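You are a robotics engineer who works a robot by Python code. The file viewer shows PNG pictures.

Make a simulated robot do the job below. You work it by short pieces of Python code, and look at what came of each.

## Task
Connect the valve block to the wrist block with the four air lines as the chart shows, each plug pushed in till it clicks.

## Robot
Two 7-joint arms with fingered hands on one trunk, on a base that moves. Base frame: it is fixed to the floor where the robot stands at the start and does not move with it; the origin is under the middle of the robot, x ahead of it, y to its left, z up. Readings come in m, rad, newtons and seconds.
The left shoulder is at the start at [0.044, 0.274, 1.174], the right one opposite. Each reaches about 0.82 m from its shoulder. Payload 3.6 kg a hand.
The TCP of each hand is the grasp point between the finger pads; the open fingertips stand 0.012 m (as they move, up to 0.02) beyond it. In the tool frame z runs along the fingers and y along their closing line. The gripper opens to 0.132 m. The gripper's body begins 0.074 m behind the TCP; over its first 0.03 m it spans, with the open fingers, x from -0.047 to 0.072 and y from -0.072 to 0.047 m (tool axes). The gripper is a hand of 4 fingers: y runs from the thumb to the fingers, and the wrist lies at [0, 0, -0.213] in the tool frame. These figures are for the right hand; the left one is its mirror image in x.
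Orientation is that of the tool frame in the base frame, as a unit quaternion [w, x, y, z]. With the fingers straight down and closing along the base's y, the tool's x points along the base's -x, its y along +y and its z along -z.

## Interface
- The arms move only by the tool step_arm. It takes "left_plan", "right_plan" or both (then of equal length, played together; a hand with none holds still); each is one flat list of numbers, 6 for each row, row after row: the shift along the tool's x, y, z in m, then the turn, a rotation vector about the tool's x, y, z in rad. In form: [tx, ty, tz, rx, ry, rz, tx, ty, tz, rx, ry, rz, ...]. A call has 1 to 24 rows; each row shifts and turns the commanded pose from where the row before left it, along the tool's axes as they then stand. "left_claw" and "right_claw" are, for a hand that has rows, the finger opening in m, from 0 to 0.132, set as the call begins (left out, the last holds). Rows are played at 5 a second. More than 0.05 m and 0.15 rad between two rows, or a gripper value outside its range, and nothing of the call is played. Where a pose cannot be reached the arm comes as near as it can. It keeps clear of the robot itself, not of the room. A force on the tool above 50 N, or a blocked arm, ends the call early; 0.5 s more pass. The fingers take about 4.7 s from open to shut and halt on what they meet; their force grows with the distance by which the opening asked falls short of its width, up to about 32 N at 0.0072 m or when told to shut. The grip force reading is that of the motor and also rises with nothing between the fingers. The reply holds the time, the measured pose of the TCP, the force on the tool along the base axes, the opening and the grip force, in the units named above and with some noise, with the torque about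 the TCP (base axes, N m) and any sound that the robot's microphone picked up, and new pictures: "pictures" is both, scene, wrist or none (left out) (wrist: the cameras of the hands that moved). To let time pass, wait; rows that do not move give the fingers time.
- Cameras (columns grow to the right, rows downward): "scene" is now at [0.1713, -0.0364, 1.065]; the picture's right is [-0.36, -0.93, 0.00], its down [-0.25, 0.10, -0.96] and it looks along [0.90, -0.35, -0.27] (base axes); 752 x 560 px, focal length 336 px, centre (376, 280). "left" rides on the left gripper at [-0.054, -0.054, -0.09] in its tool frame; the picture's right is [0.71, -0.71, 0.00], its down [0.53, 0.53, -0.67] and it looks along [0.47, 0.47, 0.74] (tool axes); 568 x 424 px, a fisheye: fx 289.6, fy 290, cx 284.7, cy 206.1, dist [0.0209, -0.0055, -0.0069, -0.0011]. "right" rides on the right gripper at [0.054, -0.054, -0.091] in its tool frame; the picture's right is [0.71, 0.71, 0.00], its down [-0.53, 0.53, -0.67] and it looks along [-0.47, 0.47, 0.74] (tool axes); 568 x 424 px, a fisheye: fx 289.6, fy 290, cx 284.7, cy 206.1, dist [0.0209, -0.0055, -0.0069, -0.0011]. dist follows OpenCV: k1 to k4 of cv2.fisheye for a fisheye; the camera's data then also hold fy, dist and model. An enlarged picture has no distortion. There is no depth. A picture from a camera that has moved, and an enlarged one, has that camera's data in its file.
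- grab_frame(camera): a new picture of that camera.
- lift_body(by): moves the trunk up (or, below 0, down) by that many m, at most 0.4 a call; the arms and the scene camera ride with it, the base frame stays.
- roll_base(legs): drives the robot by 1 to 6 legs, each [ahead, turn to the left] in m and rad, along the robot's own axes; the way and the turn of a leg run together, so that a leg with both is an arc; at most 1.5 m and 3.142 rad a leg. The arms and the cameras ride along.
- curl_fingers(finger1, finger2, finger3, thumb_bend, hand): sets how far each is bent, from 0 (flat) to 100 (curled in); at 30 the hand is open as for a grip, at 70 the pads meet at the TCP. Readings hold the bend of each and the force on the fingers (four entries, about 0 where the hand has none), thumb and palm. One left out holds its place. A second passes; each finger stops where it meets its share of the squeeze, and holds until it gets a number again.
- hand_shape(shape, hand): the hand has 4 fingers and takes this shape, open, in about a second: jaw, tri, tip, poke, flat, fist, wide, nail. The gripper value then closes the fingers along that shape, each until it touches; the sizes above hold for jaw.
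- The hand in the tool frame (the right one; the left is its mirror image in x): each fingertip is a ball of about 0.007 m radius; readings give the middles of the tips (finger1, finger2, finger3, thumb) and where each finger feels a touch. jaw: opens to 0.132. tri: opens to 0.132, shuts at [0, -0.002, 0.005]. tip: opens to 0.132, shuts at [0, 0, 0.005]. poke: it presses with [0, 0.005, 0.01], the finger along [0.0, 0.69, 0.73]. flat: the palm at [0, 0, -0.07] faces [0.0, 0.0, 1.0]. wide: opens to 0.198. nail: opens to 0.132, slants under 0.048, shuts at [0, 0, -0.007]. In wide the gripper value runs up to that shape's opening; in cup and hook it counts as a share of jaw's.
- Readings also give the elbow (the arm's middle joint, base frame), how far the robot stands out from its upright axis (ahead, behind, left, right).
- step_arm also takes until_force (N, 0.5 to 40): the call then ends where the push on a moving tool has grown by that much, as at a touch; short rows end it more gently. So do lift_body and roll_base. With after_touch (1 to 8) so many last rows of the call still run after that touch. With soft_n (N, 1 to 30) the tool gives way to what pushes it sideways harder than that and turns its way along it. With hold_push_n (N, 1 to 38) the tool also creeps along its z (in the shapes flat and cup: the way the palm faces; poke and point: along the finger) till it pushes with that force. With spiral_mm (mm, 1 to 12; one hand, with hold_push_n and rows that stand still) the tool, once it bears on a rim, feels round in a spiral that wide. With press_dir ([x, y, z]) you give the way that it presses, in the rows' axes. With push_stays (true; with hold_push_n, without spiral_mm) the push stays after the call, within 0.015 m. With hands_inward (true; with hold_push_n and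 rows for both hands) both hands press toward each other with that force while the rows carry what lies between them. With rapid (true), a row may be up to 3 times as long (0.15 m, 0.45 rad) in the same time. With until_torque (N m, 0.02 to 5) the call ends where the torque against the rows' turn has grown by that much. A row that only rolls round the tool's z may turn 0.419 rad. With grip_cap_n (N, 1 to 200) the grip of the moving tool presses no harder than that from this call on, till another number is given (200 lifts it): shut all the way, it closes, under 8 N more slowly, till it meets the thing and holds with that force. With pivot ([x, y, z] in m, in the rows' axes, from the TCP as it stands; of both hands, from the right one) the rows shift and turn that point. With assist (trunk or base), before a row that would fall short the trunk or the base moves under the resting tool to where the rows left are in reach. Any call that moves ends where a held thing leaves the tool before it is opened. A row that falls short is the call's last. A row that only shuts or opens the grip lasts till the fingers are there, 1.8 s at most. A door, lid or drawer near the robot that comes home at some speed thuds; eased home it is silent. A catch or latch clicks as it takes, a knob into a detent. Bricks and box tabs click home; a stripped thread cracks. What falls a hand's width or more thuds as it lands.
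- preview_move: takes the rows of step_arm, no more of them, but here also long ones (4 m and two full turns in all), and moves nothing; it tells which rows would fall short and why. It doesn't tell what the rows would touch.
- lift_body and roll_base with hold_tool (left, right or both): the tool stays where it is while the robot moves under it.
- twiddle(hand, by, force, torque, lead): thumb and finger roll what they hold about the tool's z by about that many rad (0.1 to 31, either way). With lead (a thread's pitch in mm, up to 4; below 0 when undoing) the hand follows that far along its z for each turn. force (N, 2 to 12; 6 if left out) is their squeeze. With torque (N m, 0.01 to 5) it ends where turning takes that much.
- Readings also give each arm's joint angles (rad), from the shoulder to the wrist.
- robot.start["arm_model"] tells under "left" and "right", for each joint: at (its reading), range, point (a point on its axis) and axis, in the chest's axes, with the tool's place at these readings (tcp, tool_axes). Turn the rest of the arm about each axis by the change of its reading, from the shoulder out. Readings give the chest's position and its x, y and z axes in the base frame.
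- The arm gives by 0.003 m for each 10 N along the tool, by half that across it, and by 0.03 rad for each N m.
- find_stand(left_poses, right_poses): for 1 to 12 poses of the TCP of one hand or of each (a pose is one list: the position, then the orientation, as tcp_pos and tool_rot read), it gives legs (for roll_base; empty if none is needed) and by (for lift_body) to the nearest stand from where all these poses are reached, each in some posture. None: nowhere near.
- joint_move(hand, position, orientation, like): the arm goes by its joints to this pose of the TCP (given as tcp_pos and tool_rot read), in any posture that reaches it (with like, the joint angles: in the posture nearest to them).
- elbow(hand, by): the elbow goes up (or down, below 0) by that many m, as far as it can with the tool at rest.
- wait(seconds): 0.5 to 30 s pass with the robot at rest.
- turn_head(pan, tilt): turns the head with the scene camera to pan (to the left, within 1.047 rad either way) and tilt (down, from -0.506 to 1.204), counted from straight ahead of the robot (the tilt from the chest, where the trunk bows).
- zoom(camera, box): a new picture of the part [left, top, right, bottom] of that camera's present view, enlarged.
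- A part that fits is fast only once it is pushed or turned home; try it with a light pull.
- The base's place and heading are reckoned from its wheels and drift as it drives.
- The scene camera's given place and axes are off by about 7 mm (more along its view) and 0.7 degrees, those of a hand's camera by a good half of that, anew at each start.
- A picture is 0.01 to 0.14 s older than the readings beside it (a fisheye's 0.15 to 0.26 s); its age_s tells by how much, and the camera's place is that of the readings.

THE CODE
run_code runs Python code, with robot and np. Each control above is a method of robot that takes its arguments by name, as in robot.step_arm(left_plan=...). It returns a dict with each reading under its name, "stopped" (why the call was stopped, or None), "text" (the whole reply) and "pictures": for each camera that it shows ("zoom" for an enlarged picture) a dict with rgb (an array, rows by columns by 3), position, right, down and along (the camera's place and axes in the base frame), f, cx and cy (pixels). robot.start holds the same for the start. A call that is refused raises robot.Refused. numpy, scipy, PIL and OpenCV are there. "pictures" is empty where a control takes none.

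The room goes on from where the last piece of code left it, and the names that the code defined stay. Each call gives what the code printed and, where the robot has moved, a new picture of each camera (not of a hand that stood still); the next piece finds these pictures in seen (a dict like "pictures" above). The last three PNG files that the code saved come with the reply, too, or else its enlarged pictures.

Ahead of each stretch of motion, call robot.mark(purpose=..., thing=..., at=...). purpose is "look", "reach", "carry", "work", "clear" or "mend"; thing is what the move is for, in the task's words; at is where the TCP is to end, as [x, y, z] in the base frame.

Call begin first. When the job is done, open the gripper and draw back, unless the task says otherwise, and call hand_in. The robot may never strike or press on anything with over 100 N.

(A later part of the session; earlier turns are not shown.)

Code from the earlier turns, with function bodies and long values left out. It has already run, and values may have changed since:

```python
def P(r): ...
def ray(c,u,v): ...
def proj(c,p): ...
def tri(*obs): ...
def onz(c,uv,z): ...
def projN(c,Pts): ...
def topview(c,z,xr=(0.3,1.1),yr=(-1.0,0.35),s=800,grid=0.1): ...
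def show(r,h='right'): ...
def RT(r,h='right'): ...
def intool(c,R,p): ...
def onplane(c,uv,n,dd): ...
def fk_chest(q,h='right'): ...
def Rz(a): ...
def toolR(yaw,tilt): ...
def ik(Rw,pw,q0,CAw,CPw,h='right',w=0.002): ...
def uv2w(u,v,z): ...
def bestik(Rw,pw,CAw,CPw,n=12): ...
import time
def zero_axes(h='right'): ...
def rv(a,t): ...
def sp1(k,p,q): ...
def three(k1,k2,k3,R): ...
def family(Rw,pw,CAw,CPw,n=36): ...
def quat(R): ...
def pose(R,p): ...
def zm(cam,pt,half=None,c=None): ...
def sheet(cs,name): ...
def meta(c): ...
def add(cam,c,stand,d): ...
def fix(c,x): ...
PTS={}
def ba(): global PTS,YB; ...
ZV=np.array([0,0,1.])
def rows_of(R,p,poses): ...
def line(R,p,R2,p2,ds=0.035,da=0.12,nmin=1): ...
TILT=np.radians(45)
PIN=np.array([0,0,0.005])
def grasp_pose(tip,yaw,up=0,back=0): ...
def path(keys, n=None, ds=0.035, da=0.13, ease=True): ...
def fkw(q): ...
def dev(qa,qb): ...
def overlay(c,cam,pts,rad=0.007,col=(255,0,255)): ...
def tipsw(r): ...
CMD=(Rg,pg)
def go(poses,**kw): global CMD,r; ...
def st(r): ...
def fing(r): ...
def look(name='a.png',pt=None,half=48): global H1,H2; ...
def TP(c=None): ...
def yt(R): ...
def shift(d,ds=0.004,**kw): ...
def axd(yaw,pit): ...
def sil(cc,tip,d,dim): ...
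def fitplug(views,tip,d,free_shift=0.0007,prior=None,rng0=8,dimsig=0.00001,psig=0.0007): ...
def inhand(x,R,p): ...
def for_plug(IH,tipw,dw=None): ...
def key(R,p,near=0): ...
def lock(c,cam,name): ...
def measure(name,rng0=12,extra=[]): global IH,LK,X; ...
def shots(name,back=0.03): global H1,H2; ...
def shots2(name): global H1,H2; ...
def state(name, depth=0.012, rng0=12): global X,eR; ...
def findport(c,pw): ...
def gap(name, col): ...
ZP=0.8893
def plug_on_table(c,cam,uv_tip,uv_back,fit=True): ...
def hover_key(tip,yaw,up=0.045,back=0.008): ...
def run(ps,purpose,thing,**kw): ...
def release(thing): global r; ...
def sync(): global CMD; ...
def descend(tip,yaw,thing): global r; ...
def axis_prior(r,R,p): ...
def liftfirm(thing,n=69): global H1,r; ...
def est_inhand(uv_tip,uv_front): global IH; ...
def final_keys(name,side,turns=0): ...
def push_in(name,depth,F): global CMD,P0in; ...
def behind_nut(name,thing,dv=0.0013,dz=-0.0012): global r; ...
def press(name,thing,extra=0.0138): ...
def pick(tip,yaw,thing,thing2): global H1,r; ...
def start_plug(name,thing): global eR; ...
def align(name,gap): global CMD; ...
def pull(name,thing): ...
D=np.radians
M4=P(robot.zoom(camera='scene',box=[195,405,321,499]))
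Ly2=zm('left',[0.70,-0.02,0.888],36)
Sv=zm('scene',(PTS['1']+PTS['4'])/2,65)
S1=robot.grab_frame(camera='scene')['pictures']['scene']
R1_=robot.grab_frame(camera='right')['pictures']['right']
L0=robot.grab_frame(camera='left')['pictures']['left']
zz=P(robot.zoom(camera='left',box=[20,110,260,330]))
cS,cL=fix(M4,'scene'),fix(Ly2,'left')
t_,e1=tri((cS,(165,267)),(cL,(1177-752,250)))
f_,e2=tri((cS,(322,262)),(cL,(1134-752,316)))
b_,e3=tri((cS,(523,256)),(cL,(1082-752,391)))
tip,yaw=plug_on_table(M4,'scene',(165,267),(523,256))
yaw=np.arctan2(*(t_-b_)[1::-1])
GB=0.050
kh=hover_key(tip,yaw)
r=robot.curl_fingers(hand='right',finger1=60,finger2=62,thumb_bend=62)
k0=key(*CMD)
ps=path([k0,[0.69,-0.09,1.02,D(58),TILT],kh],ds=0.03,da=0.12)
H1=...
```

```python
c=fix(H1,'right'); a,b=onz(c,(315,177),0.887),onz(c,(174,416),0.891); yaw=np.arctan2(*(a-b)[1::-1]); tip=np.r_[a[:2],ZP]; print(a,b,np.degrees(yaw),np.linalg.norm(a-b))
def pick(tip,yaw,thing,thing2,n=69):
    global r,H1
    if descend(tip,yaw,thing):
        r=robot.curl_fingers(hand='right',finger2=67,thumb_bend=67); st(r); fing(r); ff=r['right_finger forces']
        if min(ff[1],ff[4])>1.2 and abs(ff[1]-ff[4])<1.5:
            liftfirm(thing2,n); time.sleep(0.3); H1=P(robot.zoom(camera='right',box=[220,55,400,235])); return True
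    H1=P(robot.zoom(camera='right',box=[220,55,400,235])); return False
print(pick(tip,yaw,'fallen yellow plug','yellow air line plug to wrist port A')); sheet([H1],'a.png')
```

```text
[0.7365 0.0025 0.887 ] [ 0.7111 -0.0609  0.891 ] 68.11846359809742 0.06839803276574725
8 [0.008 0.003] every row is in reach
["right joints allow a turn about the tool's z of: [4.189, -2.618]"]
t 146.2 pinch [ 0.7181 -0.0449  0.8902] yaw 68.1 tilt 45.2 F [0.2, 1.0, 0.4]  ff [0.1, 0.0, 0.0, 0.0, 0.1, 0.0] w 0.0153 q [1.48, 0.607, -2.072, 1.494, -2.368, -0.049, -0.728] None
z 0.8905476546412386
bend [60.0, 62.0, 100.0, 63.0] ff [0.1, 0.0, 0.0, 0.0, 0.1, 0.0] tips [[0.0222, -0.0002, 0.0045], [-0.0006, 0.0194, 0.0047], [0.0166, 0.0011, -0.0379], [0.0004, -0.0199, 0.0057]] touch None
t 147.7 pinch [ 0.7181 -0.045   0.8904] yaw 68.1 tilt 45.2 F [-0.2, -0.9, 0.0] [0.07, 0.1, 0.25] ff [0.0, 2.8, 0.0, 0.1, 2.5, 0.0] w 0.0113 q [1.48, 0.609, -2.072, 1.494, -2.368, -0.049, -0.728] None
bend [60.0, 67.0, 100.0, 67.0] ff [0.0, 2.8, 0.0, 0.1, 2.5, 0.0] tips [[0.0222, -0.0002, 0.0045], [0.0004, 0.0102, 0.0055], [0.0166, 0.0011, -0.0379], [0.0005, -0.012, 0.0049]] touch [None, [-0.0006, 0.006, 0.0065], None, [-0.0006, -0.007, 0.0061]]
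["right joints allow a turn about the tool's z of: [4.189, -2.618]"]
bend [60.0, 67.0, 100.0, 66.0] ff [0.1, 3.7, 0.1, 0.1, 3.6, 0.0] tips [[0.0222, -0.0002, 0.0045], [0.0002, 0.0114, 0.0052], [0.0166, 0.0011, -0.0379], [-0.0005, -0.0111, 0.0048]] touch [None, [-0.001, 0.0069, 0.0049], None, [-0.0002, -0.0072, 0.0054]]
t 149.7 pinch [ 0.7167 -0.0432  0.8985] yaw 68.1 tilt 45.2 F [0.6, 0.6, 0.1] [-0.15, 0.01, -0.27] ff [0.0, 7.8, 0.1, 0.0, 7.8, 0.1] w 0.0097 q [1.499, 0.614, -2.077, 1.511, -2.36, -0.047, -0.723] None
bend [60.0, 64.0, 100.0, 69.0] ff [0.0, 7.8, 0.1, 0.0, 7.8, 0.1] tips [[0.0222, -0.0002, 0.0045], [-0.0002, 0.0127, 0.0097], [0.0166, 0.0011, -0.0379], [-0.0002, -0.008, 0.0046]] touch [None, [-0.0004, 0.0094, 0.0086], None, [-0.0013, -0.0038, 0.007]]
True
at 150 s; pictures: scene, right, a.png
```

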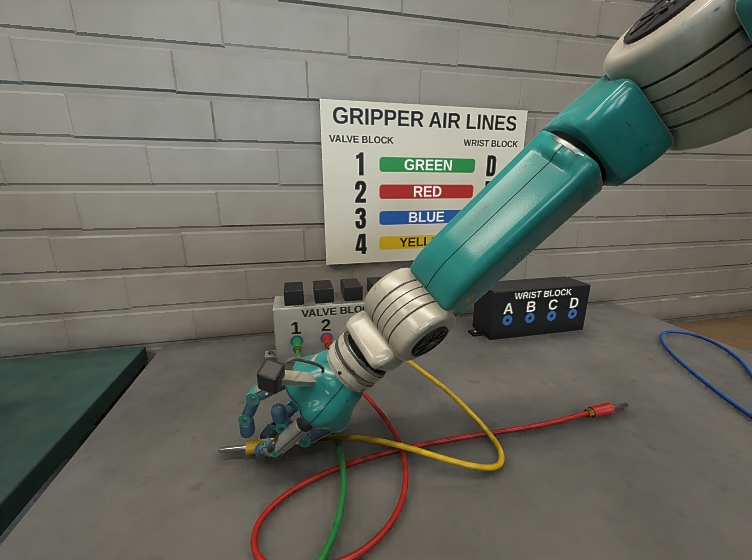

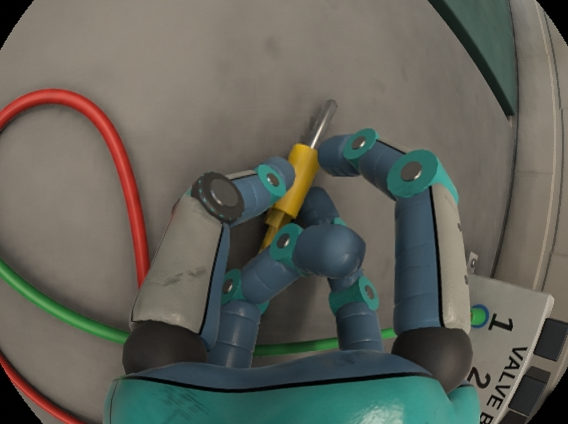

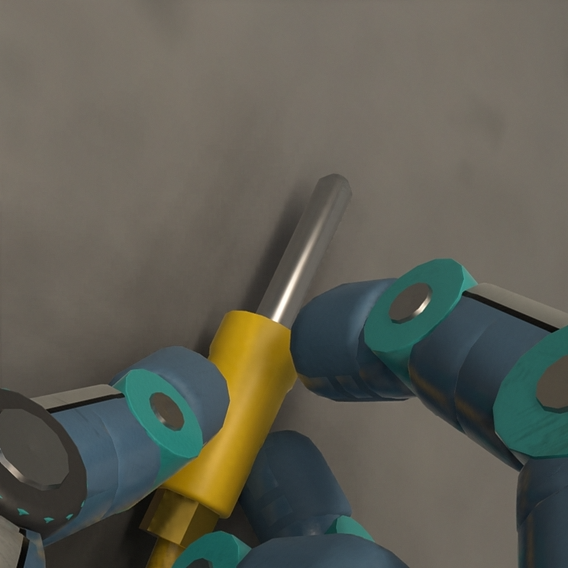

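```python
r=robot.curl_fingers(hand='right',finger2=71,thumb_bend=68); st(r); fing(r)
time.sleep(0.3); H1=P(robot.zoom(camera='right',box=[220,55,400,235]))
```

```text
t 151.0 pinch [ 0.7167 -0.0432  0.8985] yaw 68.1 tilt 45.2 F [-0.4, -0.4, -0.1] [0.03, -0.1, -0.22] ff [0.0, 3.3, 0.1, 0.0, 3.6, 0.0] w 0.011 q [1.499, 0.614, -2.077, 1.511, -2.36, -0.047, -0.723] None
bend [60.0, 67.0, 100.0, 68.0] ff [0.0, 3.3, 0.1, 0.0, 3.6, 0.0] tips [[0.0222, -0.0002, 0.0045], [0.0001, 0.0106, 0.0064], [0.0166, 0.0011, -0.0379], [0.0003, -0.0116, 0.0054]] touch [None, [-0.0014, 0.0058, 0.0081], None, [-0.0002, -0.0068, 0.007]]
at 151 s; pictures: scene, 377_zoom.png
```

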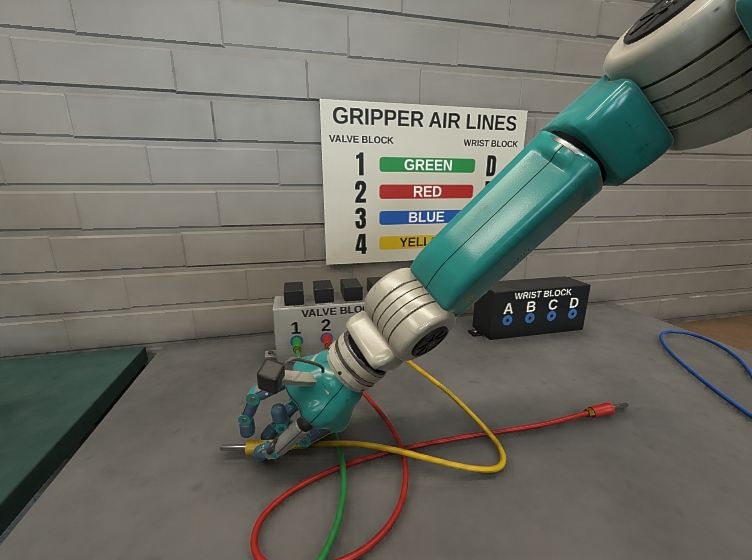

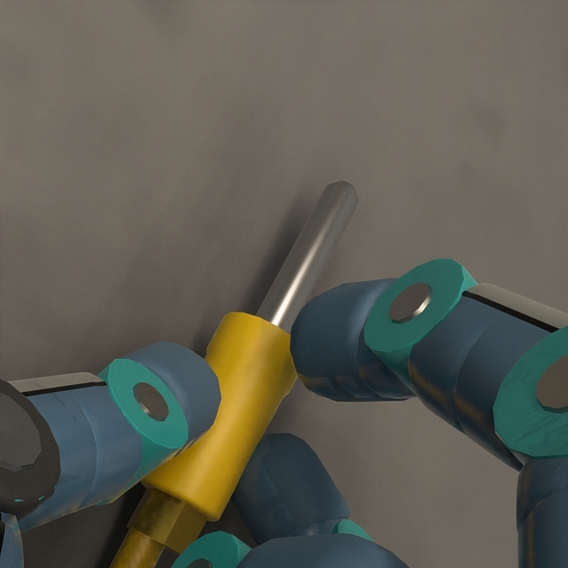

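```python
r=robot.curl_fingers(hand='right',finger2=70.5); st(r); fing(r)
time.sleep(0.3); H1=P(robot.zoom(camera='right',box=[220,55,400,235]))
```

```text
t 151.9 pinch [ 0.7167 -0.0433  0.8985] yaw 68.1 tilt 45.2 F [-0.5, 0.7, -0.5] [0.11, 0.26, -0.35] ff [0.0, 6.4, 0.1, 0.0, 6.4, 0.0] w 0.0096 q [1.499, 0.614, -2.077, 1.511, -2.36, -0.047, -0.723] None
bend [60.0, 64.0, 100.0, 69.0] ff [0.0, 6.4, 0.1, 0.0, 6.4, 0.0] tips [[0.0222, -0.0002, 0.0045], [0.0003, 0.0132, 0.0087], [0.0166, 0.0011, -0.0379], [-0.0002, -0.0073, 0.0051]] touch [None, [-0.0007, 0.009, 0.0088], None, [-0.0009, -0.0036, 0.0074]]
at 152 s; pictures: scene, 380_zoom.png
```

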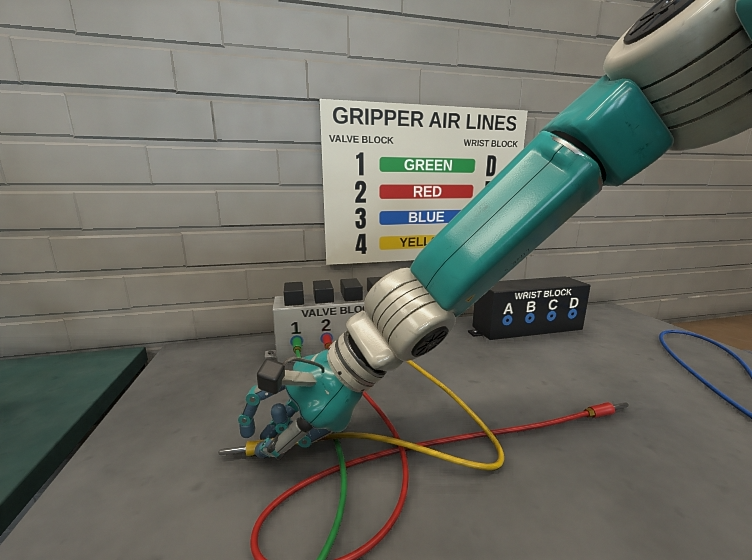

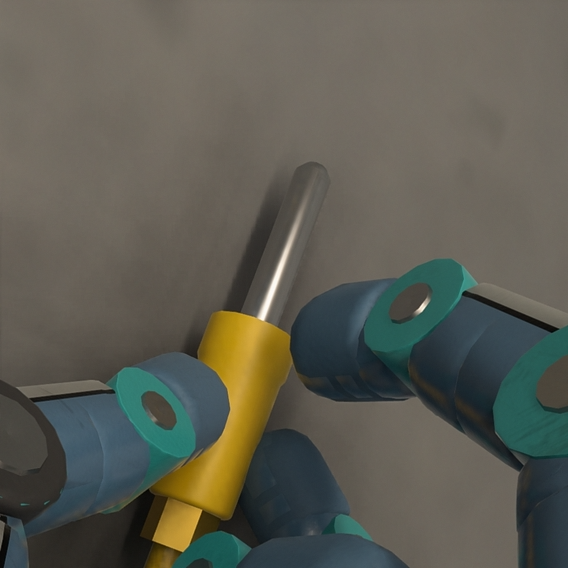

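```python
r=robot.curl_fingers(hand='right',thumb_bend=66.8); fing(r)
r=robot.curl_fingers(hand='right',finger2=71); fing(r)
time.sleep(0.3); H1=P(robot.zoom(camera='right',box=[220,55,400,235]))
```

```text
bend [60.0, 64.0, 100.0, 66.0] ff [0.1, 0.0, 0.1, 0.0, 0.0, 0.0] tips [[0.0222, -0.0002, 0.0045], [0.0003, 0.0132, 0.0087], [0.0166, 0.0011, -0.0379], [0.0002, -0.0145, 0.0062]] touch None
bend [60.0, 72.0, 100.0, 66.0] ff [0.0, 0.3, 0.0, 0.1, 0.3, 0.0] tips [[0.0222, -0.0002, 0.0045], [-0.0001, 0.0039, 0.0027], [0.0166, 0.0011, -0.0379], [-0.0005, -0.0128, 0.0048]] touch [None, [-0.0031, 0.0023, 0.0095], None, None]
at 155 s; pictures: scene, 384_zoom.png
```

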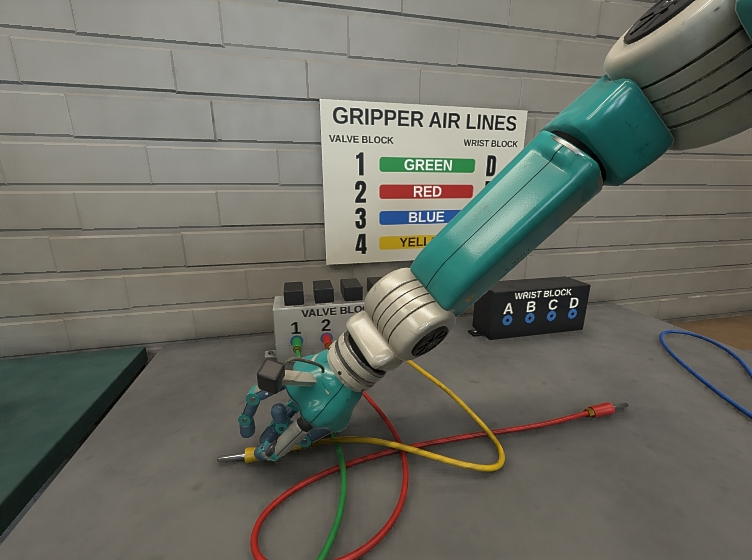

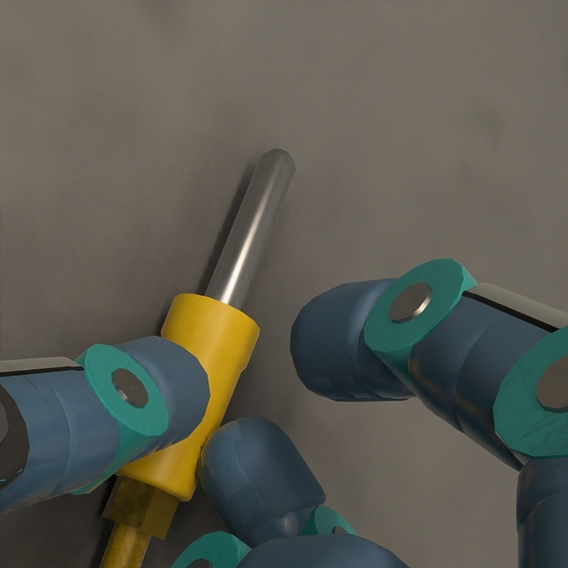

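```python
robot.mark(purpose='mend',thing='yellow plug on the bench',at=(CMD[1]-0.008*ZV).tolist())
r=robot.curl_fingers(hand='right',finger2=62,thumb_bend=62); fing(r)
time.sleep(0.5); H1=P(robot.zoom(camera='right',box=[210,65,390,245])); H2=zm('left',[0.72,-0.04,0.888],30); sheet([H1,H2],'a.png')
```

```text
bend [60.0, 62.0, 100.0, 62.0] ff [0.0, 0.1, 0.0, 0.0, 0.1, 0.0] tips [[0.0222, -0.0002, 0.0045], [0.0004, 0.0195, 0.0054], [0.0166, 0.0011, -0.0379], [-0.0002, -0.02, 0.0054]] touch None
at 156 s; pictures: scene, right, a.png
```

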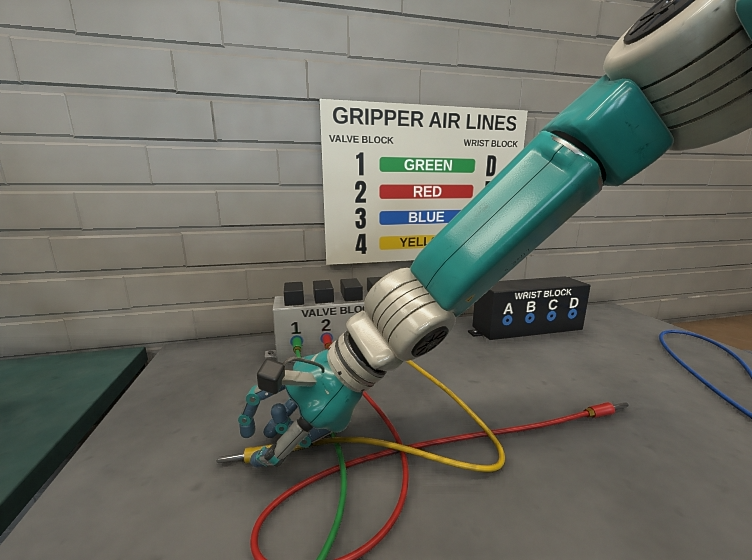

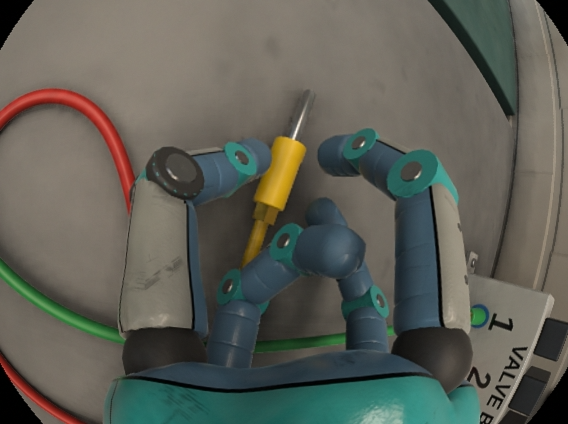

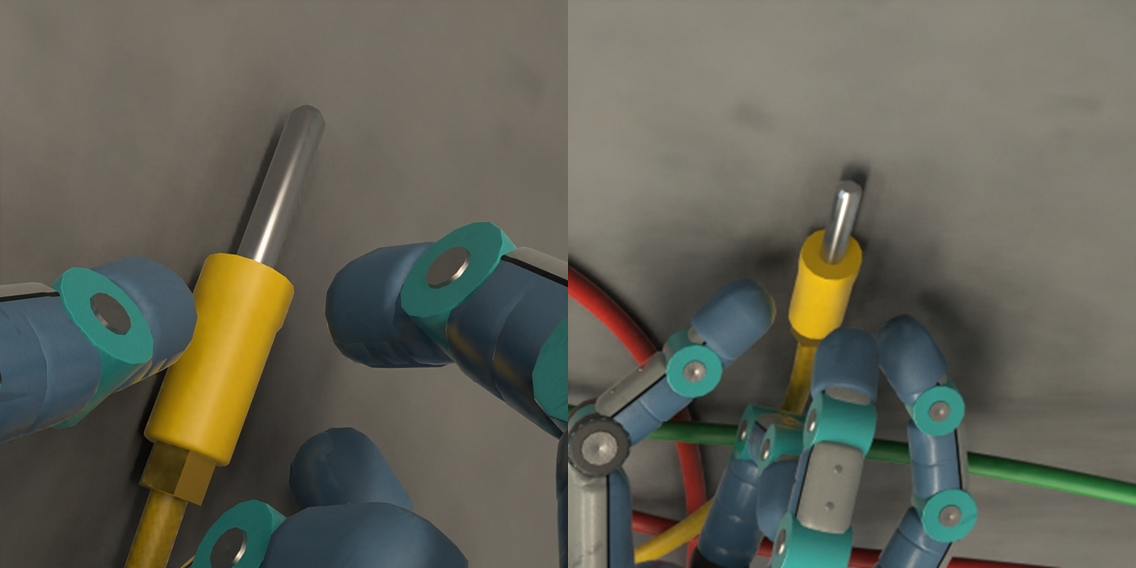

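```python
c=fix(H1,'right'); a,b=onz(c,(310,106),0.8875),onz(c,(168,492),0.8905); yaw=np.arctan2(*(a-b)[1::-1]); tip=np.r_[a[:2],ZP]; print(a,b,np.degrees(yaw),np.linalg.norm(a-b))
def liftfirm(thing,n=None):
    global r,H1
    robot.mark(purpose='carry',thing=thing,at=(CMD[1]+0.008*ZV).tolist())
    shift([0,0,0.008],ds=0.004); fing(r)
    r=robot.curl_fingers(hand='right',finger2=70,thumb_bend=67.3); st(r); fing(r)
sync(); off=CMD[1]-TP()[1]; off[2]=0
ctr=tip+off-GB*Rz(yaw)[:,0]; yg=yaw-np.radians(4); G=grasp_pose(ctr+GB*Rz(yg)[:,0],yg,up=0.0002)
run(line(*CMD,*G,ds=0.0025,da=0.04),'mend','yellow plug on the bench',until_force=3.5); fing(r)
r=robot.curl_fingers(hand='right',finger2=67,thumb_bend=67); st(r); fing(r); ff=r['right_finger forces']
if min(ff[1],ff[4])>1.2: liftfirm('yellow air line plug to wrist port A')
time.sleep(0.3); H1=P(robot.zoom(camera='right',box=[220,55,400,235]))
```

```text
[0.7235 0.0059 0.8875] [ 0.7109 -0.0595  0.8905] 79.0907839440171 0.06670884098866017
5 [0.002 0.024] every row is in reach
["right joints allow a turn about the tool's z of: [4.014, -2.618]"]
t 157.0 pinch [ 0.7129 -0.0436  0.8893] yaw 74.9 tilt 44.9 F [-0.7, -0.1, 0.1]  ff [0.0, 0.0, 0.0, 0.1, 0.0, 0.0] w 0.0155 q [1.553, 0.552, -2.203, 1.442, -2.386, -0.206, -0.702] None
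bend [60.0, 62.0, 100.0, 62.0] ff [0.0, 0.0, 0.0, 0.1, 0.0, 0.0] tips [[0.0222, -0.0002, 0.0045], [-0.0003, 0.0208, 0.0044], [0.0166, 0.0011, -0.0379], [-0.0002, -0.02, 0.0054]] touch None
t 158.3 pinch [ 0.7129 -0.0437  0.8894] yaw 74.8 tilt 45.0 F [-0.3, 0.4, 0.6] [0.0, -0.33, 0.13] ff [0.1, 3.4, 0.1, 0.0, 3.4, 0.0] w 0.011 q [1.553, 0.552, -2.203, 1.442, -2.384, -0.206, -0.702] None
bend [60.0, 67.0, 100.0, 68.0] ff [0.1, 3.4, 0.1, 0.0, 3.4, 0.0] tips [[0.0222, -0.0002, 0.0045], [0.0005, 0.0119, 0.0044], [0.0166, 0.0011, -0.0379], [0.0003, -0.0127, 0.0064]] touch [None, [-0.001, 0.007, 0.0064], None, [0.0002, -0.0074, 0.0078]]
["right joints allow a turn about the tool's z of: [4.014, -2.618]"]
bend [60.0, 67.0, 100.0, 65.0] ff [0.0, 4.1, 0.1, 0.0, 3.8, 0.0] tips [[0.0222, -0.0002, 0.0045], [0.0007, 0.0113, 0.0054], [0.0166, 0.0011, -0.0379], [0.0006, -0.0118, 0.0038]] touch [None, [-0.001, 0.0073, 0.0055], None, [-0.0002, -0.0065, 0.0049]]
t 160.4 pinch [ 0.7109 -0.0421  0.8971] yaw 74.8 tilt 45.0 F [0.4, -0.3, 0.5] [-0.17, -0.18, -0.4] ff [0.0, 1.3, 0.0, 0.1, 1.3, 0.0] w 0.011 q [1.573, 0.562, -2.204, 1.464, -2.381, -0.202, -0.696] None
bend [60.0, 65.0, 100.0, 66.0] ff [0.0, 1.3, 0.0, 0.1, 1.3, 0.0] tips [[0.0222, -0.0002, 0.0045], [-0.0007, 0.0121, 0.0084], [0.0166, 0.0011, -0.0379], [0.0006, -0.0118, 0.0038]] touch [None, [-0.0002, 0.006, 0.0079], None, [0.0, -0.007, 0.0059]]
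at 161 s; pictures: scene, right, 398_zoom.png
```

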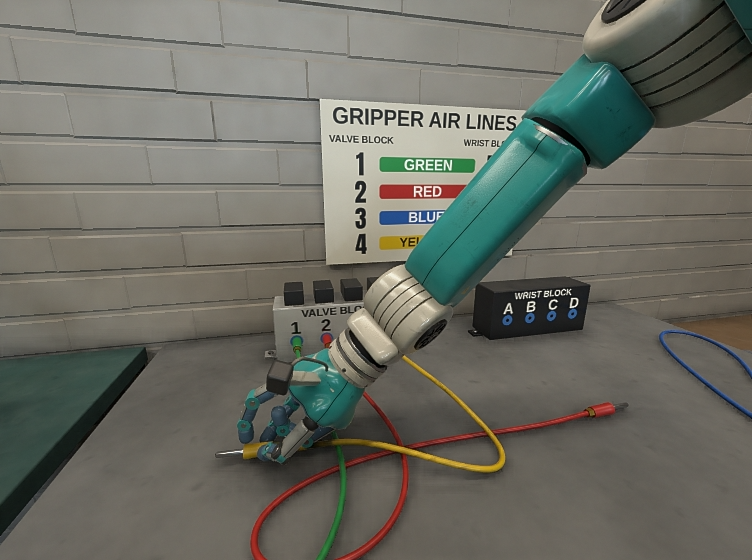

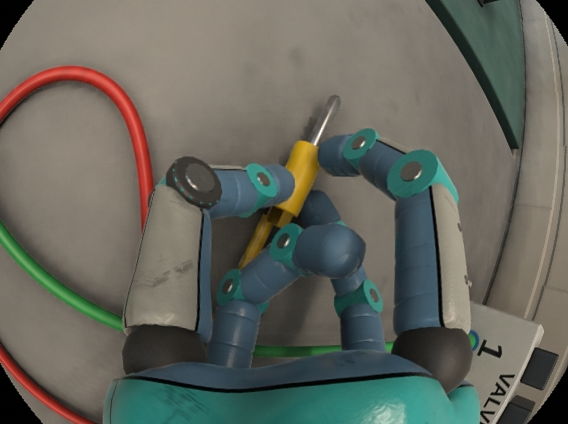

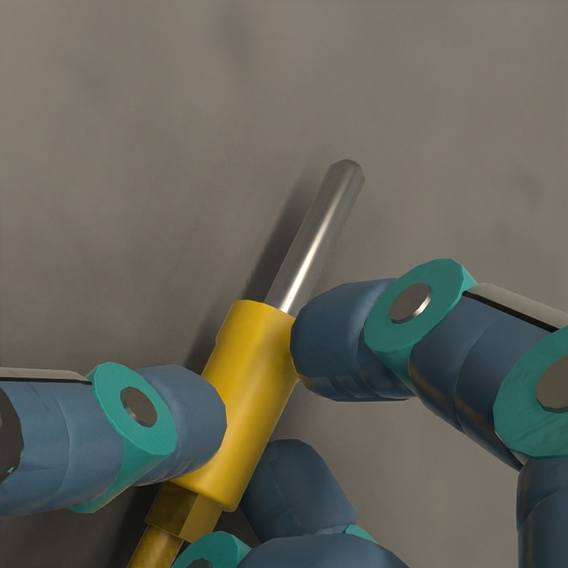

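```python
r=robot.wait(seconds=0.6); fing(r)
H1=P(robot.zoom(camera='right',box=[220,55,400,235]))
```

```text
bend [60.0, 69.0, 100.0, 67.0] ff [0.0, 0.2, 0.0, 0.0, 0.1, 0.0] tips [[0.0222, -0.0002, 0.0045], [0.0, 0.01, 0.0054], [0.0166, 0.0011, -0.0379], [-0.0005, -0.0124, 0.0059]] touch None
at 162 s; pictures: scene, 401_zoom.png
```

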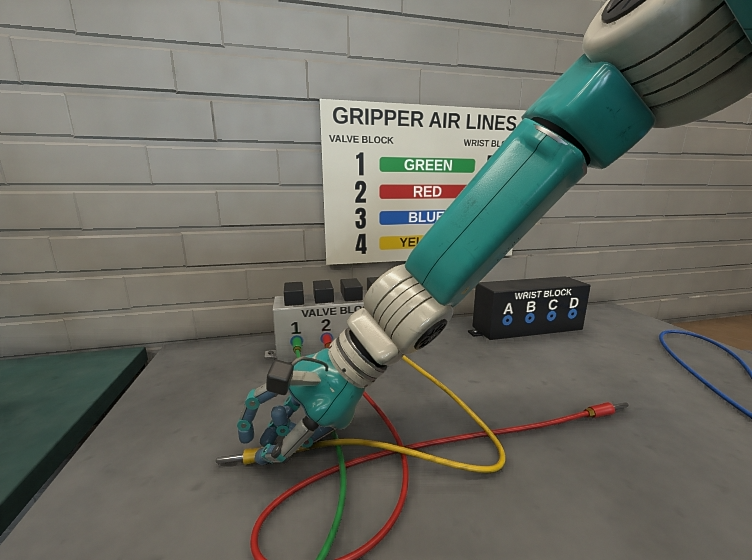

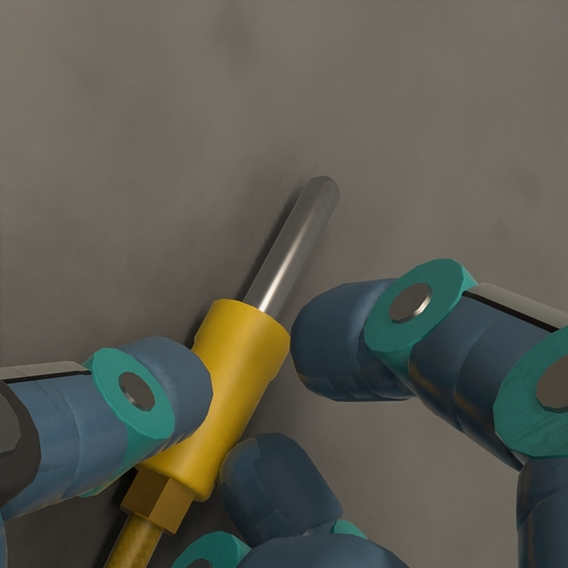

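```python
c=fix(H1,'right'); a,b=onz(c,(328,177),0.8875),onz(c,(148,518),0.8905); yaw=np.arctan2(*(a-b)[1::-1]); tip=np.r_[a[:2],ZP]; print(a,b,np.degrees(yaw),np.linalg.norm(a-b))
def liftfirm(thing,n=None):
    global r,H1
    robot.mark(purpose='carry',thing=thing,at=(CMD[1]+0.008*ZV).tolist())
    shift([0,0,0.008],ds=0.004); fing(r)
    r=robot.curl_fingers(hand='right',finger2=70,thumb_bend=70); st(r); fing(r)
robot.mark(purpose='mend',thing='yellow plug on the bench',at=(CMD[1]-0.008*ZV).tolist())
r=robot.curl_fingers(hand='right',finger2=62.5,thumb_bend=62.5)
sync(); off=CMD[1]-TP()[1]; off[2]=0
G=grasp_pose(tip+off,yaw,up=0.0002)
run(line(*CMD,*G,ds=0.0025,da=0.04),'mend','yellow plug on the bench',until_force=3.5); fing(r)
r=robot.curl_fingers(hand='right',finger2=67,thumb_bend=67); st(r); fing(r); ff=r['right_finger forces']
if min(ff[1],ff[4])>1.2: liftfirm('yellow air line plug to wrist port A')
r=robot.wait(seconds=0.5); fing(r); H1=P(robot.zoom(camera='right',box=[220,55,400,235]))
```

```text
[0.7215 0.0067 0.8875] [ 0.7069 -0.058   0.8905] 77.28444808761607 0.06640161430364
4 [0.002 0.011] every row is in reach
["right joints allow a turn about the tool's z of: [4.014, -2.618]"]
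t 164.0 pinch [ 0.7097 -0.0407  0.8896] yaw 77.5 tilt 44.8 F [0.2, -0.7, 0.8]  ff [0.0, 0.0, 0.1, 0.0, 0.1, 0.1] w 0.0152 q [1.569, 0.538, -2.227, 1.421, -2.457, -0.26, -0.641] None
bend [60.0, 62.0, 100.0, 62.0] ff [0.0, 0.0, 0.1, 0.0, 0.1, 0.1] tips [[0.0222, -0.0002, 0.0045], [0.0007, 0.0201, 0.005], [0.0166, 0.0011, -0.0379], [0.0002, -0.0206, 0.0053]] touch None
t 165.3 pinch [ 0.7097 -0.0414  0.8898] yaw 77.5 tilt 44.8 F [-0.3, 0.4, -0.6] [-0.27, -0.09, 0.07] ff [0.0, 3.1, 0.0, 0.0, 2.9, 0.0] w 0.0107 q [1.571, 0.541, -2.227, 1.424, -2.457, -0.26, -0.641] None
bend [60.0, 67.0, 100.0, 67.0] ff [0.0, 3.1, 0.0, 0.0, 2.9, 0.0] tips [[0.0222, -0.0002, 0.0045], [-0.0001, 0.0114, 0.0049], [0.0166, 0.0011, -0.0379], [0.0005, -0.013, 0.0062]] touch [None, [-0.001, 0.008, 0.0066], None, [0.0006, -0.0067, 0.0058]]
["right joints allow a turn about the tool's z of: [4.014, -2.618]"]
bend [60.0, 68.0, 100.0, 65.0] ff [0.0, 3.3, 0.0, 0.1, 3.2, 0.0] tips [[0.0222, -0.0002, 0.0045], [-0.0001, 0.0114, 0.0049], [0.0166, 0.0011, -0.0379], [0.0005, -0.0123, 0.0035]] touch [None, [-0.0008, 0.0068, 0.0049], None, [0.0, -0.0072, 0.0049]]
t 167.1 pinch [ 0.7099 -0.0418  0.8988] yaw 77.5 tilt 44.8 F [-0.5, 0.2, 0.1] [-0.04, -0.13, -0.14] ff [0.1, 4.9, 0.0, 0.0, 5.3, 0.0] w 0.0106 q [1.592, 0.548, -2.232, 1.442, -2.454, -0.258, -0.634] None
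bend [60.0, 65.0, 100.0, 70.0] ff [0.1, 4.9, 0.0, 0.0, 5.3, 0.0] tips [[0.0222, -0.0002, 0.0045], [0.0001, 0.0106, 0.0085], [0.0166, 0.0011, -0.0379], [0.0005, -0.0112, 0.0086]] touch [None, [-0.0004, 0.0071, 0.01], None, [-0.0009, -0.0053, 0.0105]]
bend [60.0, 65.0, 100.0, 70.0] ff [0.0, 5.1, 0.0, 0.0, 5.4, 0.0] tips [[0.0222, -0.0002, 0.0045], [0.0001, 0.0106, 0.0085], [0.0166, 0.0011, -0.0379], [0.0005, -0.0112, 0.0086]] touch [None, [-0.0007, 0.0074, 0.01], None, [-0.0008, -0.0063, 0.0099]]
at 168 s; pictures: scene, 412_zoom.png
```

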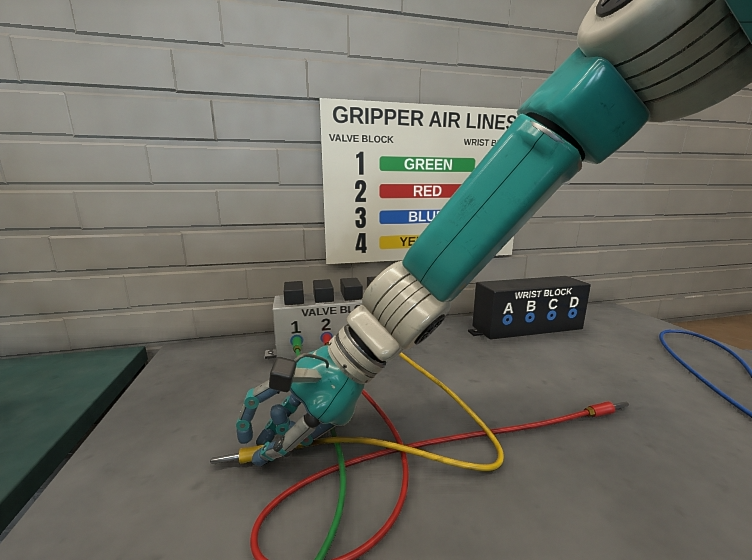

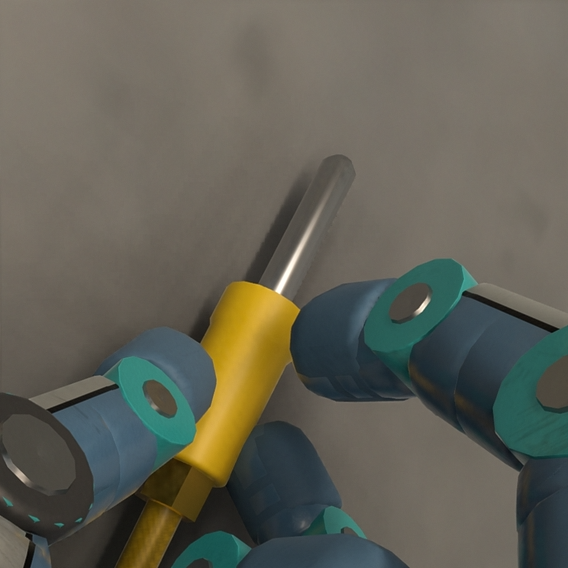

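```python
sheet(est_inhand((343,155),(267,309)),'b.png')
sync(); k0=key(*CMD)
psY=path([k0,[0.735,-0.055,0.935,D(68),TILT],[0.778,-0.13,0.965,D(48),TILT],[0.79,-0.26,0.97,D(12),TILT],[0.78,-0.39,0.96,D(-12),TILT]]+final_keys('A',1),n=24)
if run(psY,'carry','yellow air line plug to wrist port A'):
    fing(r)
    if not r['stopped']: time.sleep(0.3); shots('A'); sheet([H1,H2],'a.png'); eR=measure('A',rng0=16)
```

```text
in hand yaw 4.0 pitch -0.4, tip 51.0 mm ahead (array([ 0.033 , -0.0044,  0.0488]), array([ 0.7004, -0.0702,  0.7103]))
24 [0.026 0.098] every row is in reach
["right joints allow a turn about the tool's z of: [4.189, -3.665]", 'heard: thud, thud', 'stopped in row 21 (right hand): the held thing left the tool; the commanded pose is now the measured one']
t 172.0 pinch [ 0.7737 -0.4396  0.955 ] yaw -11.9 tilt 45.3 F [-0.4, -0.3, 0.0]  ff [0.0, 0.1, 0.0, 0.1, 0.0, 0.0] w 0.009 q [1.175, 1.321, -1.642, 1.761, -2.628, 0.721, 0.026] stopped in row 21 (right hand): the held thing left the tool; the commanded pose is now the measured one
bend [60.0, 70.0, 100.0, 70.0] ff [0.0, 0.1, 0.0, 0.1, 0.0, 0.0] tips [[0.0222, -0.0002, 0.0045], [0.0004, 0.0041, 0.0059], [0.0166, 0.0011, -0.0379], [-0.0007, -0.0063, 0.0069]] touch None
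at 172 s; pictures: scene, right, b.png
```

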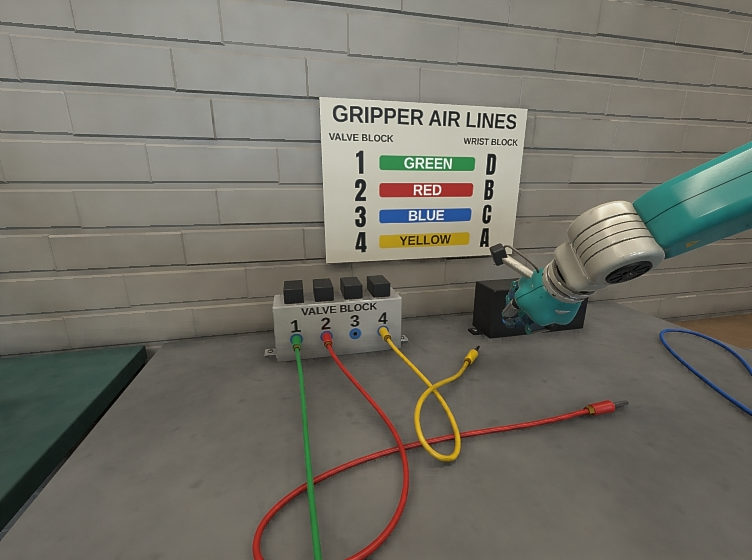

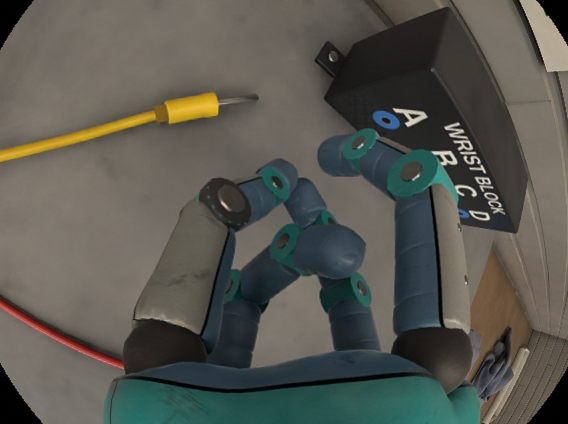

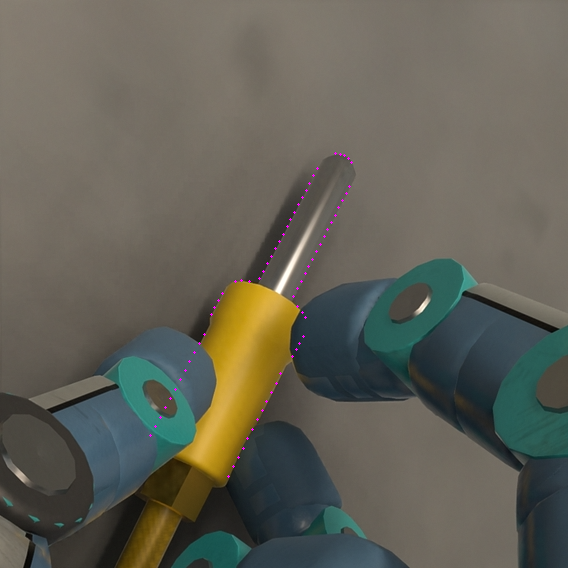

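```python
robot.mark(purpose='look',thing='green air line at the bench edge',at=r['right_tcp_pos'])
r=robot.turn_head(pan=-0.6,tilt=0.95); st(r)
L0=robot.grab_frame(camera='left')['pictures']['left']; sheet([L0],'c.png')
```

```text
t 173.4 pinch [ 0.7737 -0.4392  0.9555] yaw -11.9 tilt 45.2 F [-0.7, -1.0, 0.5]  ff [0.1, 0.1, 0.0, 0.1, 0.0, 0.0] w 0.009 q [1.175, 1.321, -1.642, 1.763, -2.627, 0.723, 0.024] None
at 173 s; pictures: scene, c.png
```

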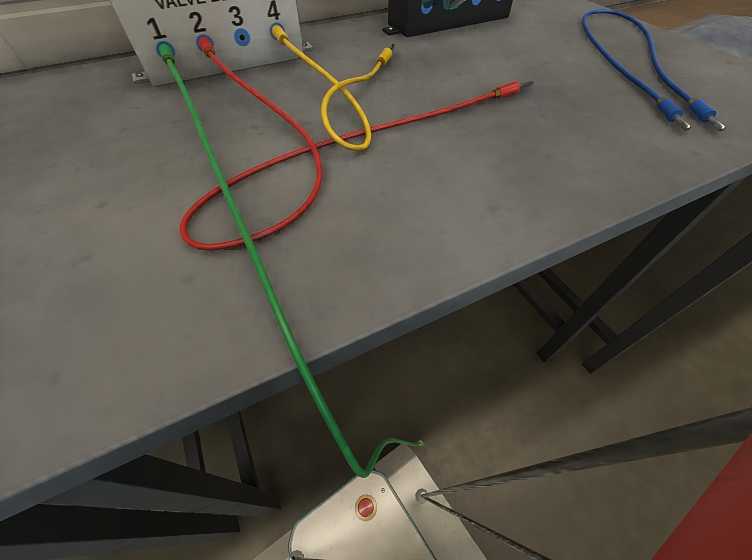

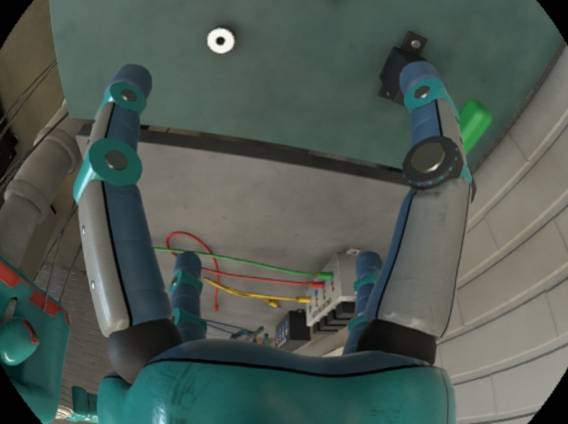

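```python
H1=P(robot.zoom(camera='right',box=[135,35,275,175])); H2=zm('left',[0.81,-0.39,0.888],24); M4=zm('scene',[0.76,-0.32,0.89],70); sheet([H1,H2,M4],'a.png')
G0=P(robot.zoom(camera='scene',box=[280,350,480,500])); sheet([G0],'b.png')
```

```text
at 173 s; pictures: a.png, b.png
```

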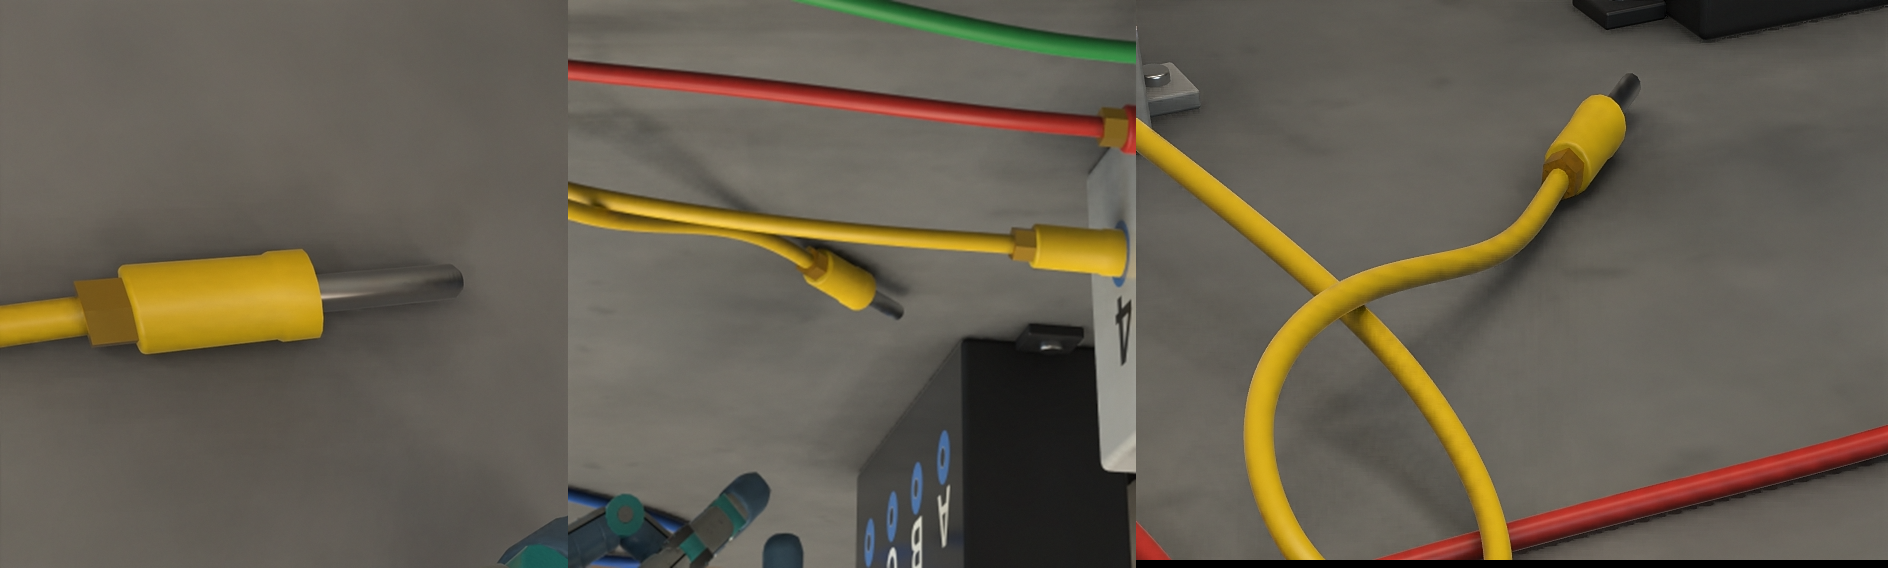

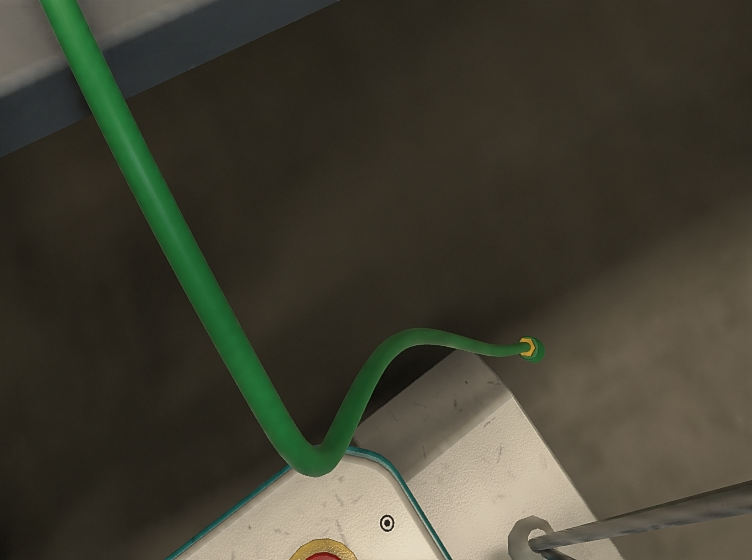

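```python
cR,cL,cS=fix(H1,'right'),fix(H2,'left'),fix(M4,'scene')
t_,e1=tri((cR,(463,280)),(cL,(902-568,315)),(cS,(1634-1136,76))); b_,e3=tri((cR,(84,316)),(cL,(812-568,263)),(cS,(1560-1136,177))); d=t_-b_; print(t_,b_,e1,e3,np.linalg.norm(d)); d/=np.linalg.norm(d)
o,dd=ray(cR,463,280); t0=o+dd*((t_-o)@dd); o,dd=ray(cR,84,316); b0=o+dd*((b_-o)@dd)
x,ims=fitplug([cR],t0,(t0-b0)/np.linalg.norm(t0-b0)); print(x[:3],np.degrees(x[3:5]),np.degrees([np.arctan2(d[1],d[0]),np.arcsin(d[2])])); sheet(ims,'a.png')
print('grip point',t_-0.05*d, x[:3]-0.05*axd(*x[3:5]))
# table height from the wrist block's foot corner
print(tri((cL,(962-568,339)),(cS,(1700-1136,40))))
```

```text
[ 0.8358 -0.4215  0.8889] [ 0.7963 -0.3672  0.8876] [0.0016, 0.0017, 0.0011] [0.0019, 0.0025, 0.0012] 0.0671317128796874
[ 0.8347 -0.4206  0.8876] [-53.9856   1.1827] [-53.9003   1.0361]
grip point [ 0.8063 -0.3811  0.888 ] [ 0.8054 -0.3801  0.8865]
(array([ 0.867 , -0.4721,  0.8811]), [0.0007, 0.0007])
at 173 s; pictures: a.png
```

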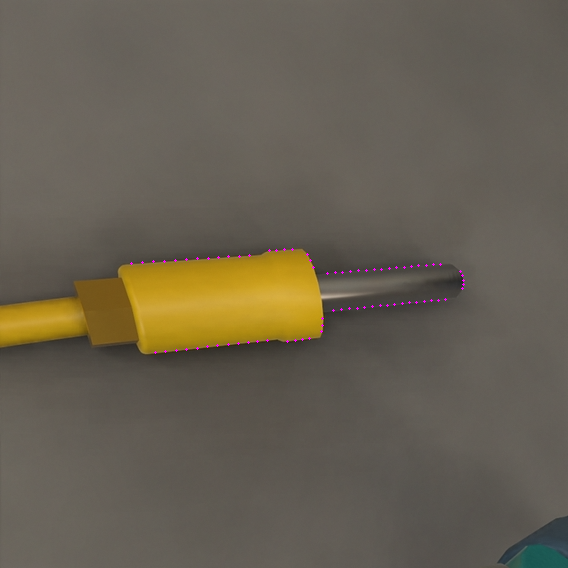

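```python
ZP=0.8882; TILT=np.radians(41); GB=0.050
def descend(tip,yaw,thing,purpose='reach'):
    global r
    sync(); off=CMD[1]-TP()[1]; off[2]=0; tip=tip+off
    G1=grasp_pose(tip,yaw,up=0.022,back=0.001); G2=grasp_pose(tip,yaw,up=0.004); G3=grasp_pose(tip,yaw,up=-0.0008)
    ok=run(line(*CMD,*G1,ds=0.009)+line(*G1,*G2,ds=0.006)+line(*G2,*G3,ds=0.002),purpose,thing,until_force=5)
    print('z',(TP()[1]+TP()[0]@PIN)[2]); fing(r); return ok and not r['stopped']
tip,yaw=plug_on_table(H1,'right',(463,280),(84,316))
kh=hover_key(tip,yaw,up=0.03,back=0.003)
robot.mark(purpose='mend',thing='fallen yellow plug',at=kh[:3].tolist())
r=robot.curl_fingers(hand='right',finger1=59,finger2=62,thumb_bend=62); sync(); k0=key(*CMD)
if run(path([k0,[0.795,-0.39,0.945,D(-44),TILT],kh],ds=0.02,da=0.11),'mend','fallen yellow plug'):
    descend(tip,yaw,'fallen yellow plug','mend')
    time.sleep(0.3); H1=P(robot.zoom(camera='right',box=[210,65,390,245])); H2=zm('left',[0.81,-0.39,0.888],24); sheet([H1,H2],'a.png')
```

```text
tip [ 0.8346 -0.4206  0.8882] yaw -53.5 len 0.0675
9 [0.014 0.107] every row is in reach
["right joints allow a turn about the tool's z of: [2.967, -3.665]"]
t 176.7 pinch [ 0.8026 -0.3774  0.9172] yaw -53.5 tilt 40.8 F [0.2, 0.7, 0.1]  ff [0.1, 0.0, 0.0, 0.0, 0.0, 0.0] w 0.0168 q [1.215, 0.81, -1.539, 1.349, -2.361, 1.346, 0.405] None
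8 [0.008 0.004] every row is in reach
["right joints allow a turn about the tool's z of: [2.967, -3.665]"]
t 178.6 pinch [ 0.8055 -0.3803  0.8896] yaw -53.4 tilt 41.3 F [-0.1, -1.6, 1.7]  ff [0.1, 2.7, 0.1, 0.1, 0.0, 0.0] w 0.0168 q [1.173, 0.759, -1.555, 1.26, -2.4, 1.29, 0.414] None
z 0.8883757065503766
bend [59.0, 62.0, 100.0, 62.0] ff [0.1, 2.7, 0.1, 0.1, 0.0, 0.0] tips [[0.0251, 0.0003, 0.0041], [-0.0005, 0.0197, 0.0055], [0.0166, 0.0011, -0.0379], [-0.0001, -0.0199, 0.0049]] touch [None, [-0.0038, 0.0186, 0.013], None, None]
at 179 s; pictures: scene, right, a.png
```

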